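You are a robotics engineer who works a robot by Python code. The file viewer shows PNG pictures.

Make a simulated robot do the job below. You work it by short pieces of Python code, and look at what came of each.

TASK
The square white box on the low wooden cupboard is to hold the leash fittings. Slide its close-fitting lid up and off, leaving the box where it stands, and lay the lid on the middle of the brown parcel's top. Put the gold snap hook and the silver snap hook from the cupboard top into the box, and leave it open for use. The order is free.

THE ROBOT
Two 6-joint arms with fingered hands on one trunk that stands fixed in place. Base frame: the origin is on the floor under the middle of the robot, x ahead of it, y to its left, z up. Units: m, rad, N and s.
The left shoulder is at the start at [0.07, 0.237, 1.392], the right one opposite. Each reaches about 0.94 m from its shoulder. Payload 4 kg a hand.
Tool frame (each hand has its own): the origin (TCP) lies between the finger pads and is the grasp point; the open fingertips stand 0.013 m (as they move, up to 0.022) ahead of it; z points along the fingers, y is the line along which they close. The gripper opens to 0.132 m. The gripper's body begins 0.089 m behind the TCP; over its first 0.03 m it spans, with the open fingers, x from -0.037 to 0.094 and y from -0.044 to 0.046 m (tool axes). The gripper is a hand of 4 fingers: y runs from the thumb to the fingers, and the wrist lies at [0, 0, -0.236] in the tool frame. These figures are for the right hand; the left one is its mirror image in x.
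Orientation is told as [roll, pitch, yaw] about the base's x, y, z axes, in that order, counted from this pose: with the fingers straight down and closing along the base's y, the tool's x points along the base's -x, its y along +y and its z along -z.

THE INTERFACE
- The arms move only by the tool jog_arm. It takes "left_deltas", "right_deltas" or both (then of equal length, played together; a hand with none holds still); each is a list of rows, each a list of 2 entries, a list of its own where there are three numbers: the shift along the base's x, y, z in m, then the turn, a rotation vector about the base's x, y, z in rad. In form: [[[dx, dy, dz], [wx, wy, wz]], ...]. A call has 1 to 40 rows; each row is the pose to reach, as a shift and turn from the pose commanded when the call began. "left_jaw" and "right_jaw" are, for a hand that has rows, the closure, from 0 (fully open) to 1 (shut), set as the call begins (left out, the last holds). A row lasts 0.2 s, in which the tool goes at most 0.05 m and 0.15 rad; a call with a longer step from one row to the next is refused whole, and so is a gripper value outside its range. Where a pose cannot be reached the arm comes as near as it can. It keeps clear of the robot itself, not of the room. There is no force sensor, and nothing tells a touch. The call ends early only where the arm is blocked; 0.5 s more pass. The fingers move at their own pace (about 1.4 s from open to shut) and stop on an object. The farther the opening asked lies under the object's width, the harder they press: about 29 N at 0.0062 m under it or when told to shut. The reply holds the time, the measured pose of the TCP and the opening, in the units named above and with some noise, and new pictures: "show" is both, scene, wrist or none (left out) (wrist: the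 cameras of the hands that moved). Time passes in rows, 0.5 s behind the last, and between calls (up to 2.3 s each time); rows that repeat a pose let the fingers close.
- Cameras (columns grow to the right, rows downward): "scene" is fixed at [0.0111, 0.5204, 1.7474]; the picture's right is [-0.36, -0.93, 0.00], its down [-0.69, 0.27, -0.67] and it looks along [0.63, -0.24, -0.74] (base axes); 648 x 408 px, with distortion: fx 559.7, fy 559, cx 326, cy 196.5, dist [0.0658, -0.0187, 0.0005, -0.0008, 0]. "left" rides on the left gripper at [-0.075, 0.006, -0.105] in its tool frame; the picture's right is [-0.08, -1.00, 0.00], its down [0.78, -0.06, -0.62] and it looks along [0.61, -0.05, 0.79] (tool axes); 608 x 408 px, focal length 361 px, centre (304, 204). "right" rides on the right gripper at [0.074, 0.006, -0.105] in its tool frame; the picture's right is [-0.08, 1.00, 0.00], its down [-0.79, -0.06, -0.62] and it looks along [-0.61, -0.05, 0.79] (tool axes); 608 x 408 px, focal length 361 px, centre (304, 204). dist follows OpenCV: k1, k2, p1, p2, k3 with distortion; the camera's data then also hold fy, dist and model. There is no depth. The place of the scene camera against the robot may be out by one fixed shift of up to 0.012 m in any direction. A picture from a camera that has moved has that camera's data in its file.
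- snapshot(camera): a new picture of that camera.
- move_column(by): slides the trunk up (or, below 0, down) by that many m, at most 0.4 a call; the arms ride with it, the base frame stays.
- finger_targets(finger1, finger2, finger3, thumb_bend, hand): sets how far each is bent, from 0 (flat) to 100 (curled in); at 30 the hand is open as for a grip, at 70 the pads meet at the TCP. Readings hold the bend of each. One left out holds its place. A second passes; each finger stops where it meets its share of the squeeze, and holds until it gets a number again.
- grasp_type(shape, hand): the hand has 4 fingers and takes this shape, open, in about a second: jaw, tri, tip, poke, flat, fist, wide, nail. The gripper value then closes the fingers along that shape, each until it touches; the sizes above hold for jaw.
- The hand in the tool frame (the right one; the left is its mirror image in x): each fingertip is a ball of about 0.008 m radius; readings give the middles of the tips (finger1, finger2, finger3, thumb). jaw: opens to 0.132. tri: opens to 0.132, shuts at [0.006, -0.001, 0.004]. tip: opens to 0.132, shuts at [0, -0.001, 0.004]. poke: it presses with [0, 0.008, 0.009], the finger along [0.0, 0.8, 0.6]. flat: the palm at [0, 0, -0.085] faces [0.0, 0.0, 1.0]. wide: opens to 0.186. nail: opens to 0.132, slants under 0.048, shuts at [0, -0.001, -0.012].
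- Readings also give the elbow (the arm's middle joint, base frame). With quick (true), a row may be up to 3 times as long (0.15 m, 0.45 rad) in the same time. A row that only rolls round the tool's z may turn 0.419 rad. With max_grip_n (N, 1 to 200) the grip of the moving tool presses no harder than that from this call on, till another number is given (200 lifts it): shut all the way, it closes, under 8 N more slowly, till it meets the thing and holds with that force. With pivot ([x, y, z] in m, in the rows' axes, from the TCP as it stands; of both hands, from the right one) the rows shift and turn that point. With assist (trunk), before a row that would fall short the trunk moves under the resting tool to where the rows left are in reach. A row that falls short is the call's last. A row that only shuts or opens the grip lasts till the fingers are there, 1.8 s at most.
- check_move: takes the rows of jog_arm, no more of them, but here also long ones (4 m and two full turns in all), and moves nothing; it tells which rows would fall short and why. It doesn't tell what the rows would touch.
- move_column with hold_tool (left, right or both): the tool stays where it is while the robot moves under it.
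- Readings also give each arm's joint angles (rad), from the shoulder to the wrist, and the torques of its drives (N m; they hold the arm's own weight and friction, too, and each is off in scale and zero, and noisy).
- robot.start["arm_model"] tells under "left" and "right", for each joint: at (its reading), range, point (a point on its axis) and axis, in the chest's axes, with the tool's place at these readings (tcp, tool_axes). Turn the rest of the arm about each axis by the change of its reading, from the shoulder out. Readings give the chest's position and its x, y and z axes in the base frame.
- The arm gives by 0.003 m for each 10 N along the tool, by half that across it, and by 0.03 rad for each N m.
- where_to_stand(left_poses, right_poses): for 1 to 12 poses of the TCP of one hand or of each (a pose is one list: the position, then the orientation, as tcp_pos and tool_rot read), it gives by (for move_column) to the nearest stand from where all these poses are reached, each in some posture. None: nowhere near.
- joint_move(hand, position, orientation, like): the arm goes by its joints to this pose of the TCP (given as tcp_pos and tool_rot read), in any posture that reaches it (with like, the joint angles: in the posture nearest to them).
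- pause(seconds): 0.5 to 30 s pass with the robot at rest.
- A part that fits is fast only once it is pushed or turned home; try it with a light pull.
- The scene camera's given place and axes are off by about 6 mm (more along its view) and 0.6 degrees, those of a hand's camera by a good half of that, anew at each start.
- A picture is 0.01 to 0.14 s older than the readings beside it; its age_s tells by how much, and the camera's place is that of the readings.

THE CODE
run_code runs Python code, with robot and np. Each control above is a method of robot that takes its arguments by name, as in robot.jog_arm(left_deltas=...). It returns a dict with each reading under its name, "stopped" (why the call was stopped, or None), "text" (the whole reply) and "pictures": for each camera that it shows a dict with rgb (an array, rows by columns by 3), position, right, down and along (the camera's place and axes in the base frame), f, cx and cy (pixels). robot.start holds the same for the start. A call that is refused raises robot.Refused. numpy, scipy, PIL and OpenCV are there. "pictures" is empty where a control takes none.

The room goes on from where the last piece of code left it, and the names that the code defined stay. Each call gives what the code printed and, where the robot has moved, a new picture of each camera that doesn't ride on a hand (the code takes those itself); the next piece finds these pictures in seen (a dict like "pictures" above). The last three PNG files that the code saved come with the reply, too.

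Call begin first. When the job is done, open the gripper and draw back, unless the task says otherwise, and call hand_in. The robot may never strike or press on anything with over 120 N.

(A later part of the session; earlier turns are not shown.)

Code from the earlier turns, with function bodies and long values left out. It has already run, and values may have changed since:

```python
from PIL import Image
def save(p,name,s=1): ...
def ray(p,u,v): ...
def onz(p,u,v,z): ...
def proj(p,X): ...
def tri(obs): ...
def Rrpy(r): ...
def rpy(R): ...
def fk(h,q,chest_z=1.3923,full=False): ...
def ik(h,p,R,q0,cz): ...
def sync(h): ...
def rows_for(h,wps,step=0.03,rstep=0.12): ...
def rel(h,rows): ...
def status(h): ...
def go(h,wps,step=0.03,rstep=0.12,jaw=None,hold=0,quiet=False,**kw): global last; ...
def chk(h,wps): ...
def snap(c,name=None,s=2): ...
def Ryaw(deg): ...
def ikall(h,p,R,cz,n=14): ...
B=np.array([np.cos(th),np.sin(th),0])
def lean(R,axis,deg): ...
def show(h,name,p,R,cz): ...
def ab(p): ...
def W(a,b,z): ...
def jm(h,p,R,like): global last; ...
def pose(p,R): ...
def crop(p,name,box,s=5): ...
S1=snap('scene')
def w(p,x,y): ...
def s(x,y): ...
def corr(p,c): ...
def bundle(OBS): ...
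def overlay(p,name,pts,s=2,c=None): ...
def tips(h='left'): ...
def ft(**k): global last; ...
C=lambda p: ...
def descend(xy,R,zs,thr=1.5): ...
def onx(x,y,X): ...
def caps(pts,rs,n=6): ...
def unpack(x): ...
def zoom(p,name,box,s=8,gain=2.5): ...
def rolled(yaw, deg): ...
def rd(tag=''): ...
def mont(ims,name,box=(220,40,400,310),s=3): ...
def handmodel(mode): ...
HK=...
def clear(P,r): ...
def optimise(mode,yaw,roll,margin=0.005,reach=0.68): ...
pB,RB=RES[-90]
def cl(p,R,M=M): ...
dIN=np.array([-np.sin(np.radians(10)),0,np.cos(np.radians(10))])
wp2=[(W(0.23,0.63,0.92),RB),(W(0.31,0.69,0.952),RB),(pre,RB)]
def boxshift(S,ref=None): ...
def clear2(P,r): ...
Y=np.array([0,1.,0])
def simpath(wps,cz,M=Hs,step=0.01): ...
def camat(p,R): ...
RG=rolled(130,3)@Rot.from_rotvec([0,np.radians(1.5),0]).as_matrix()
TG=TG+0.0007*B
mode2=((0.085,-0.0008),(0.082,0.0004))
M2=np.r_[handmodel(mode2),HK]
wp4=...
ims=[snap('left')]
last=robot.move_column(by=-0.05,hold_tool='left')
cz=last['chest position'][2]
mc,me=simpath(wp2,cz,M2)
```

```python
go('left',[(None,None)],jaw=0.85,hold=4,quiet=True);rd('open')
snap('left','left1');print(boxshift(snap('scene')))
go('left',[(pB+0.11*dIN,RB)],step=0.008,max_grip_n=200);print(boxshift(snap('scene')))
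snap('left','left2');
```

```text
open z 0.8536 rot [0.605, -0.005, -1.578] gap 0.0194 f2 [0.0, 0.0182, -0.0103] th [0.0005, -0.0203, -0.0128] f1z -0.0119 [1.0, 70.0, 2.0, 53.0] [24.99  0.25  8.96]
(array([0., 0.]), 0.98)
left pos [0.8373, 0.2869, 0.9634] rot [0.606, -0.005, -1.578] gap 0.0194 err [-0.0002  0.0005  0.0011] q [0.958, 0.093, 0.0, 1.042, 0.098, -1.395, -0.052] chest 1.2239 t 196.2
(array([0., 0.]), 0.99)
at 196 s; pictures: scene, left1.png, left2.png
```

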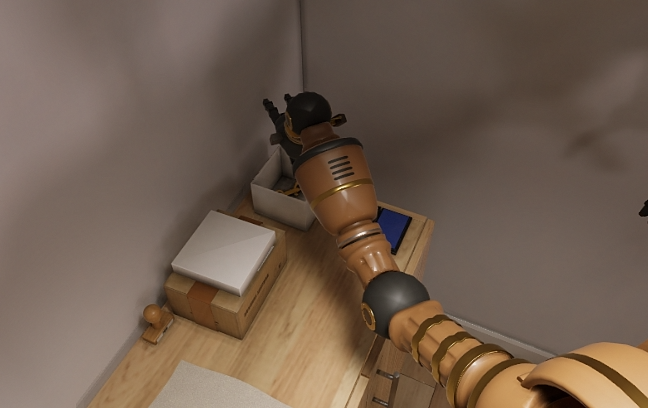

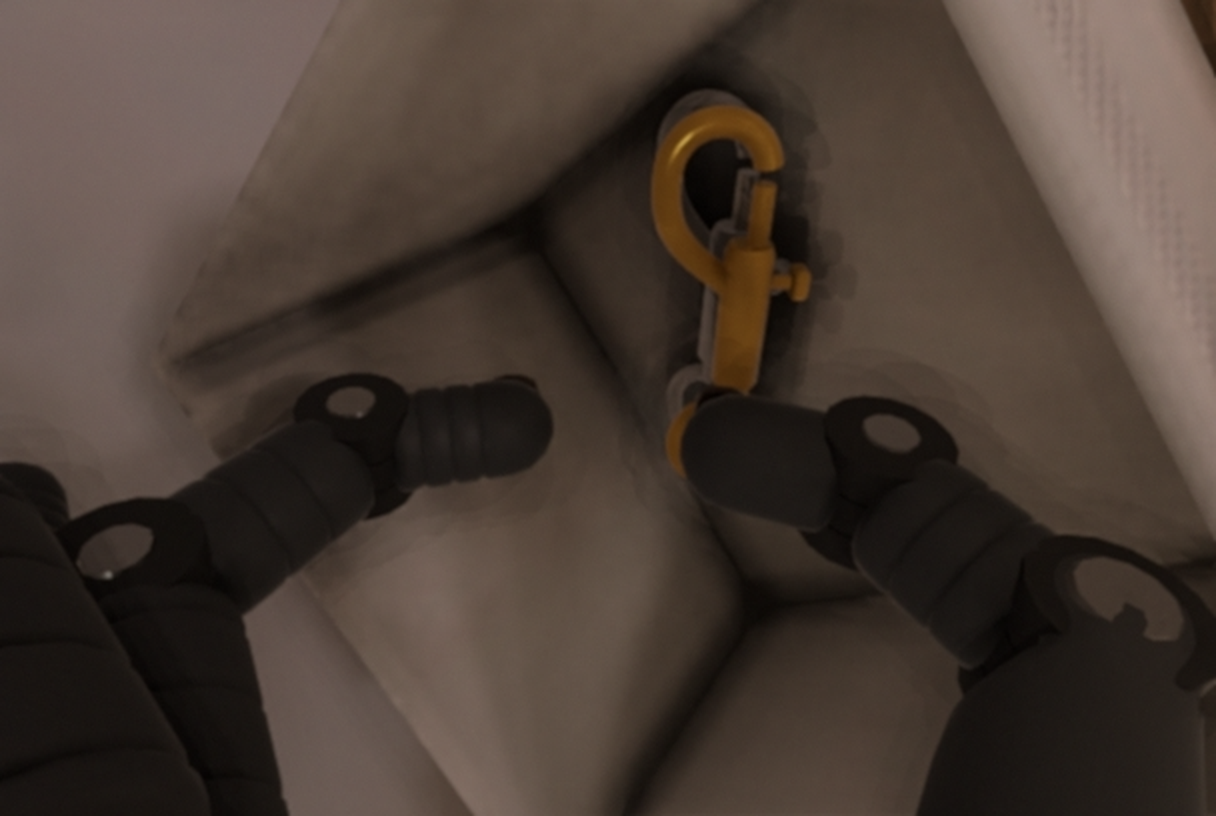

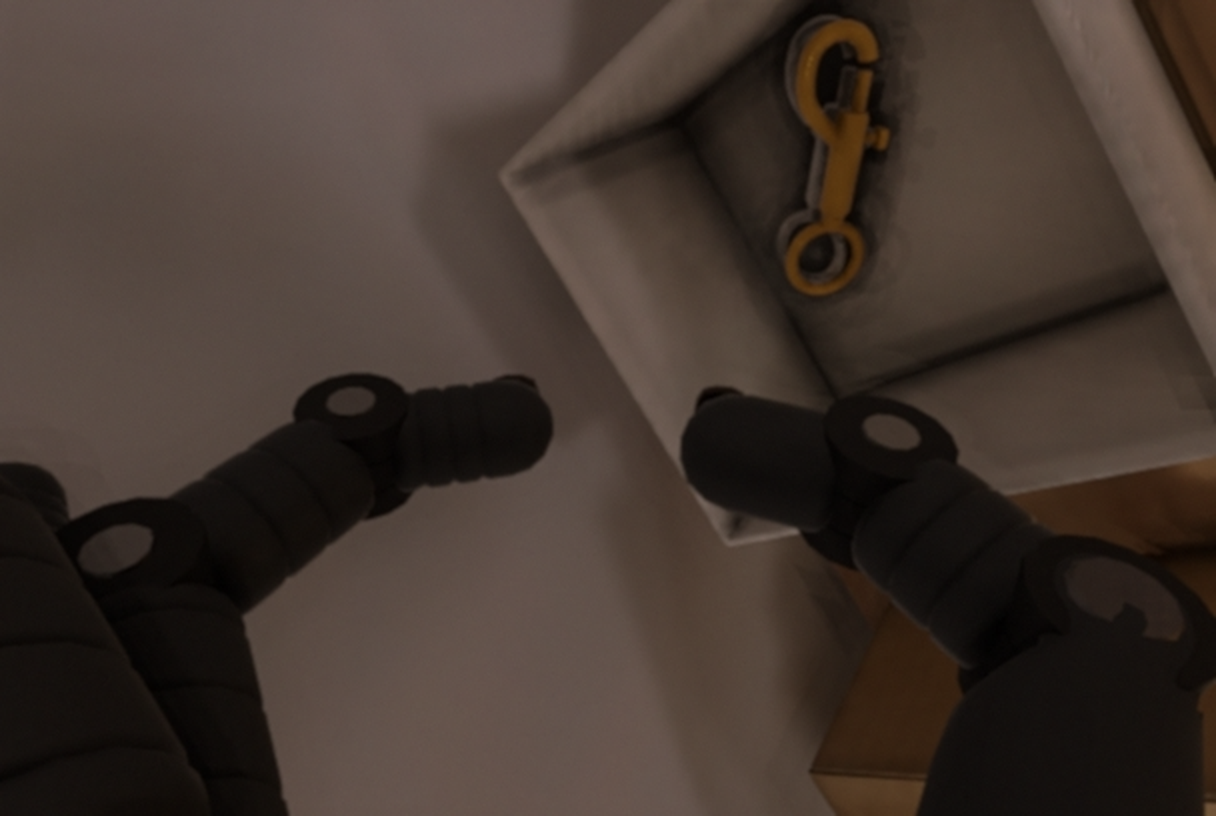

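```python
wp5=[(W(0.31,0.70,0.98),RB),(W(0.25,0.58,0.98),RB)]
mc,me=simpath(wp5,cz);assert mc>0.015 and me<1e-3
go('left',wp5,step=0.02)
last=robot.move_column(by=0.15);sync('left');sync('right')
last=robot.grasp_type(shape='jaw',hand='left')
last=robot.pause(seconds=3);status('left');print(last['left_finger_gap'],last['right_finger_gap'])
SF=snap('scene');print(boxshift(SF))
a=np.hstack([p['rgb'][130:400,130:440] for p in (S1,SF)]);Image.fromarray(a).resize((a.shape[1]*5//2,a.shape[0]*5//2),Image.BICUBIC).save('cmp.png')
crop(SF,'scene2',(235,135,345,245),8)
```

```text
clear [0.0432 0.0989 0.1065 0.141 ] ikerr 0.0 qmin [ 0.41 -0.11  0.    1.1  -0.11 -1.93 -0.07] qmax [ 0.93  0.09  0.    2.13  0.09 -1.42  0.  ]
left pos [0.5952, 0.2134, 0.9802] rot [0.606, -0.005, -1.58] gap 0.0194 err [0.0005 0.0007 0.0002] q [0.417, -0.106, 0.0, 2.131, -0.103, -1.937, -0.061] chest 1.2239 t 199.6
left pos [0.5963, 0.2135, 1.1313] rot [0.605, -0.005, -1.578] gap 0.1319 err [ 0.0001 -0.0001  0.0013] q [0.421, -0.105, 0.0, 2.129, -0.101, -1.941, -0.059] chest 1.373 t 205.9
0.1319 0.132
(array([0., 0.]), 0.94)
at 206 s; pictures: scene, cmp.png, scene2.png
```

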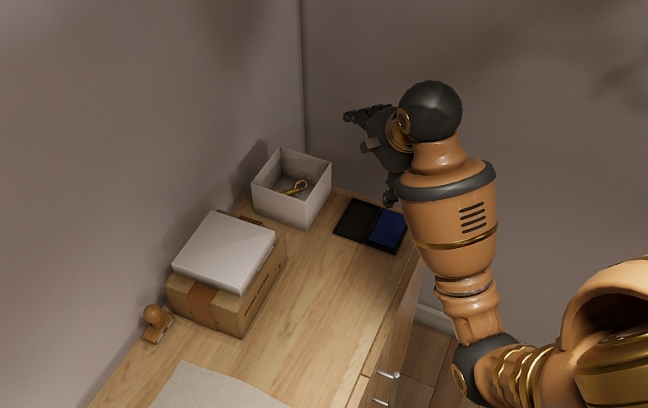

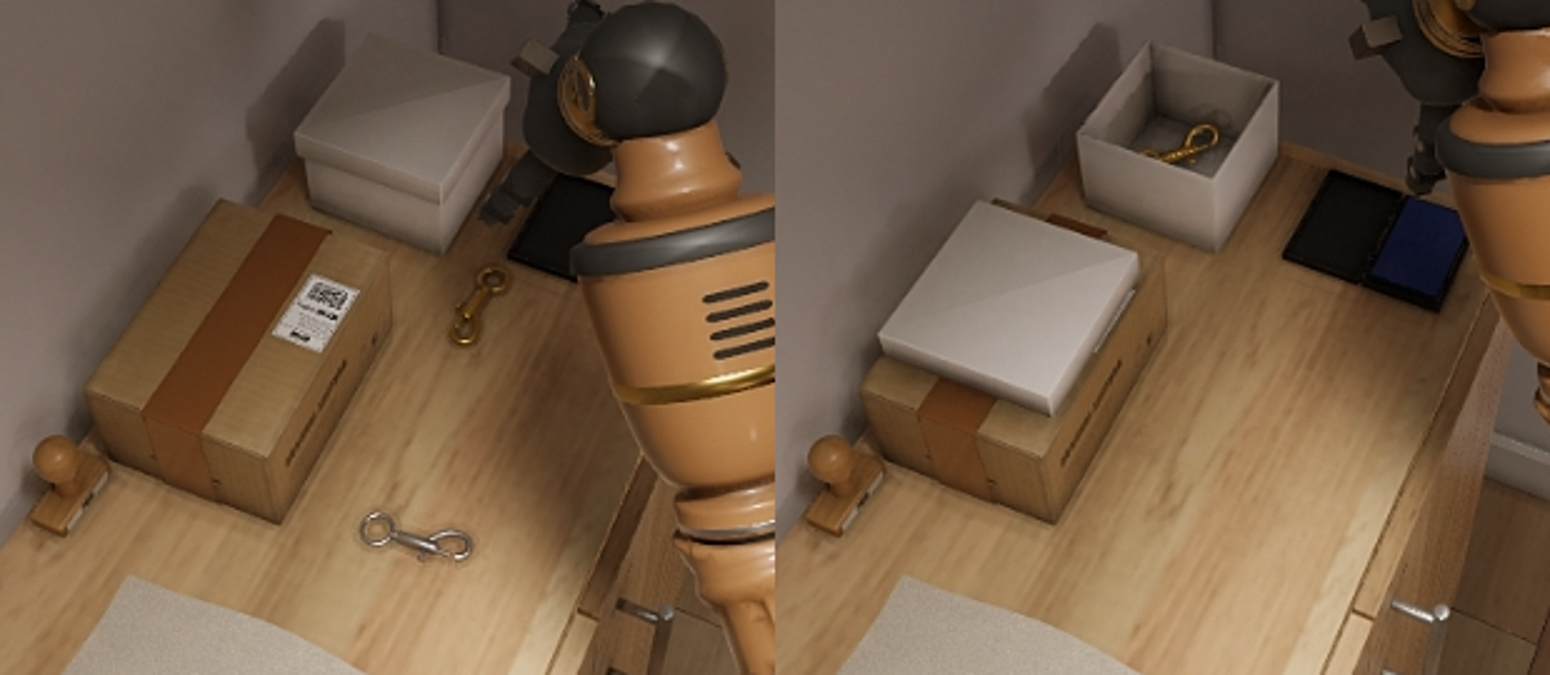

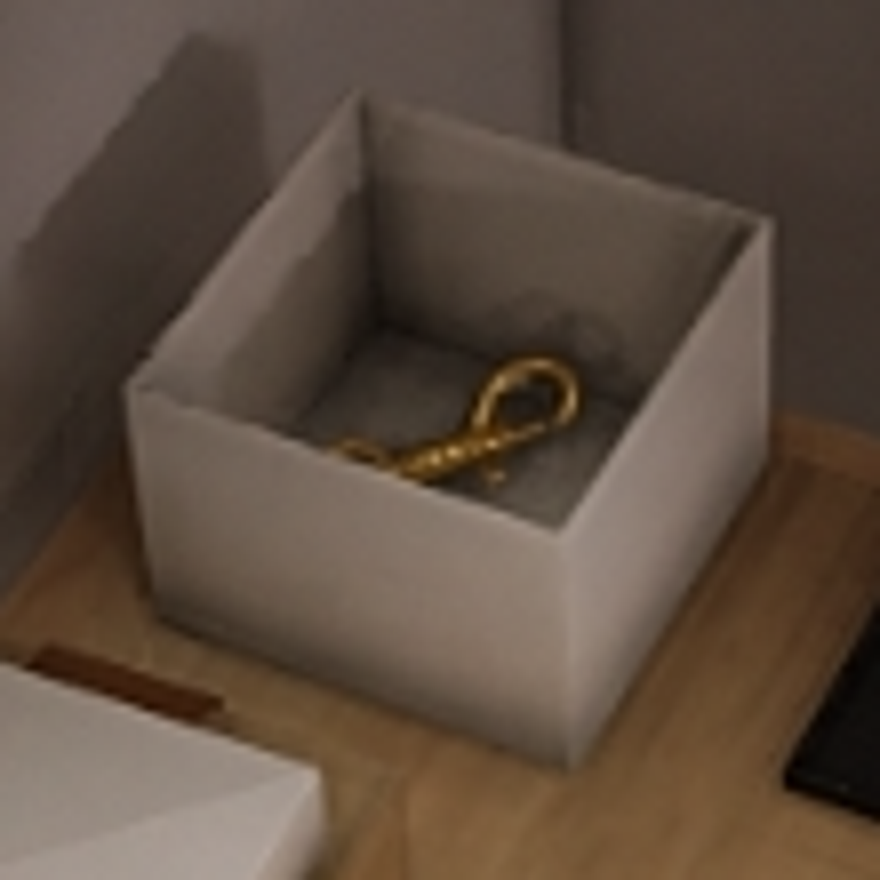

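Request:
hand_in()

```text
Handed in.
```

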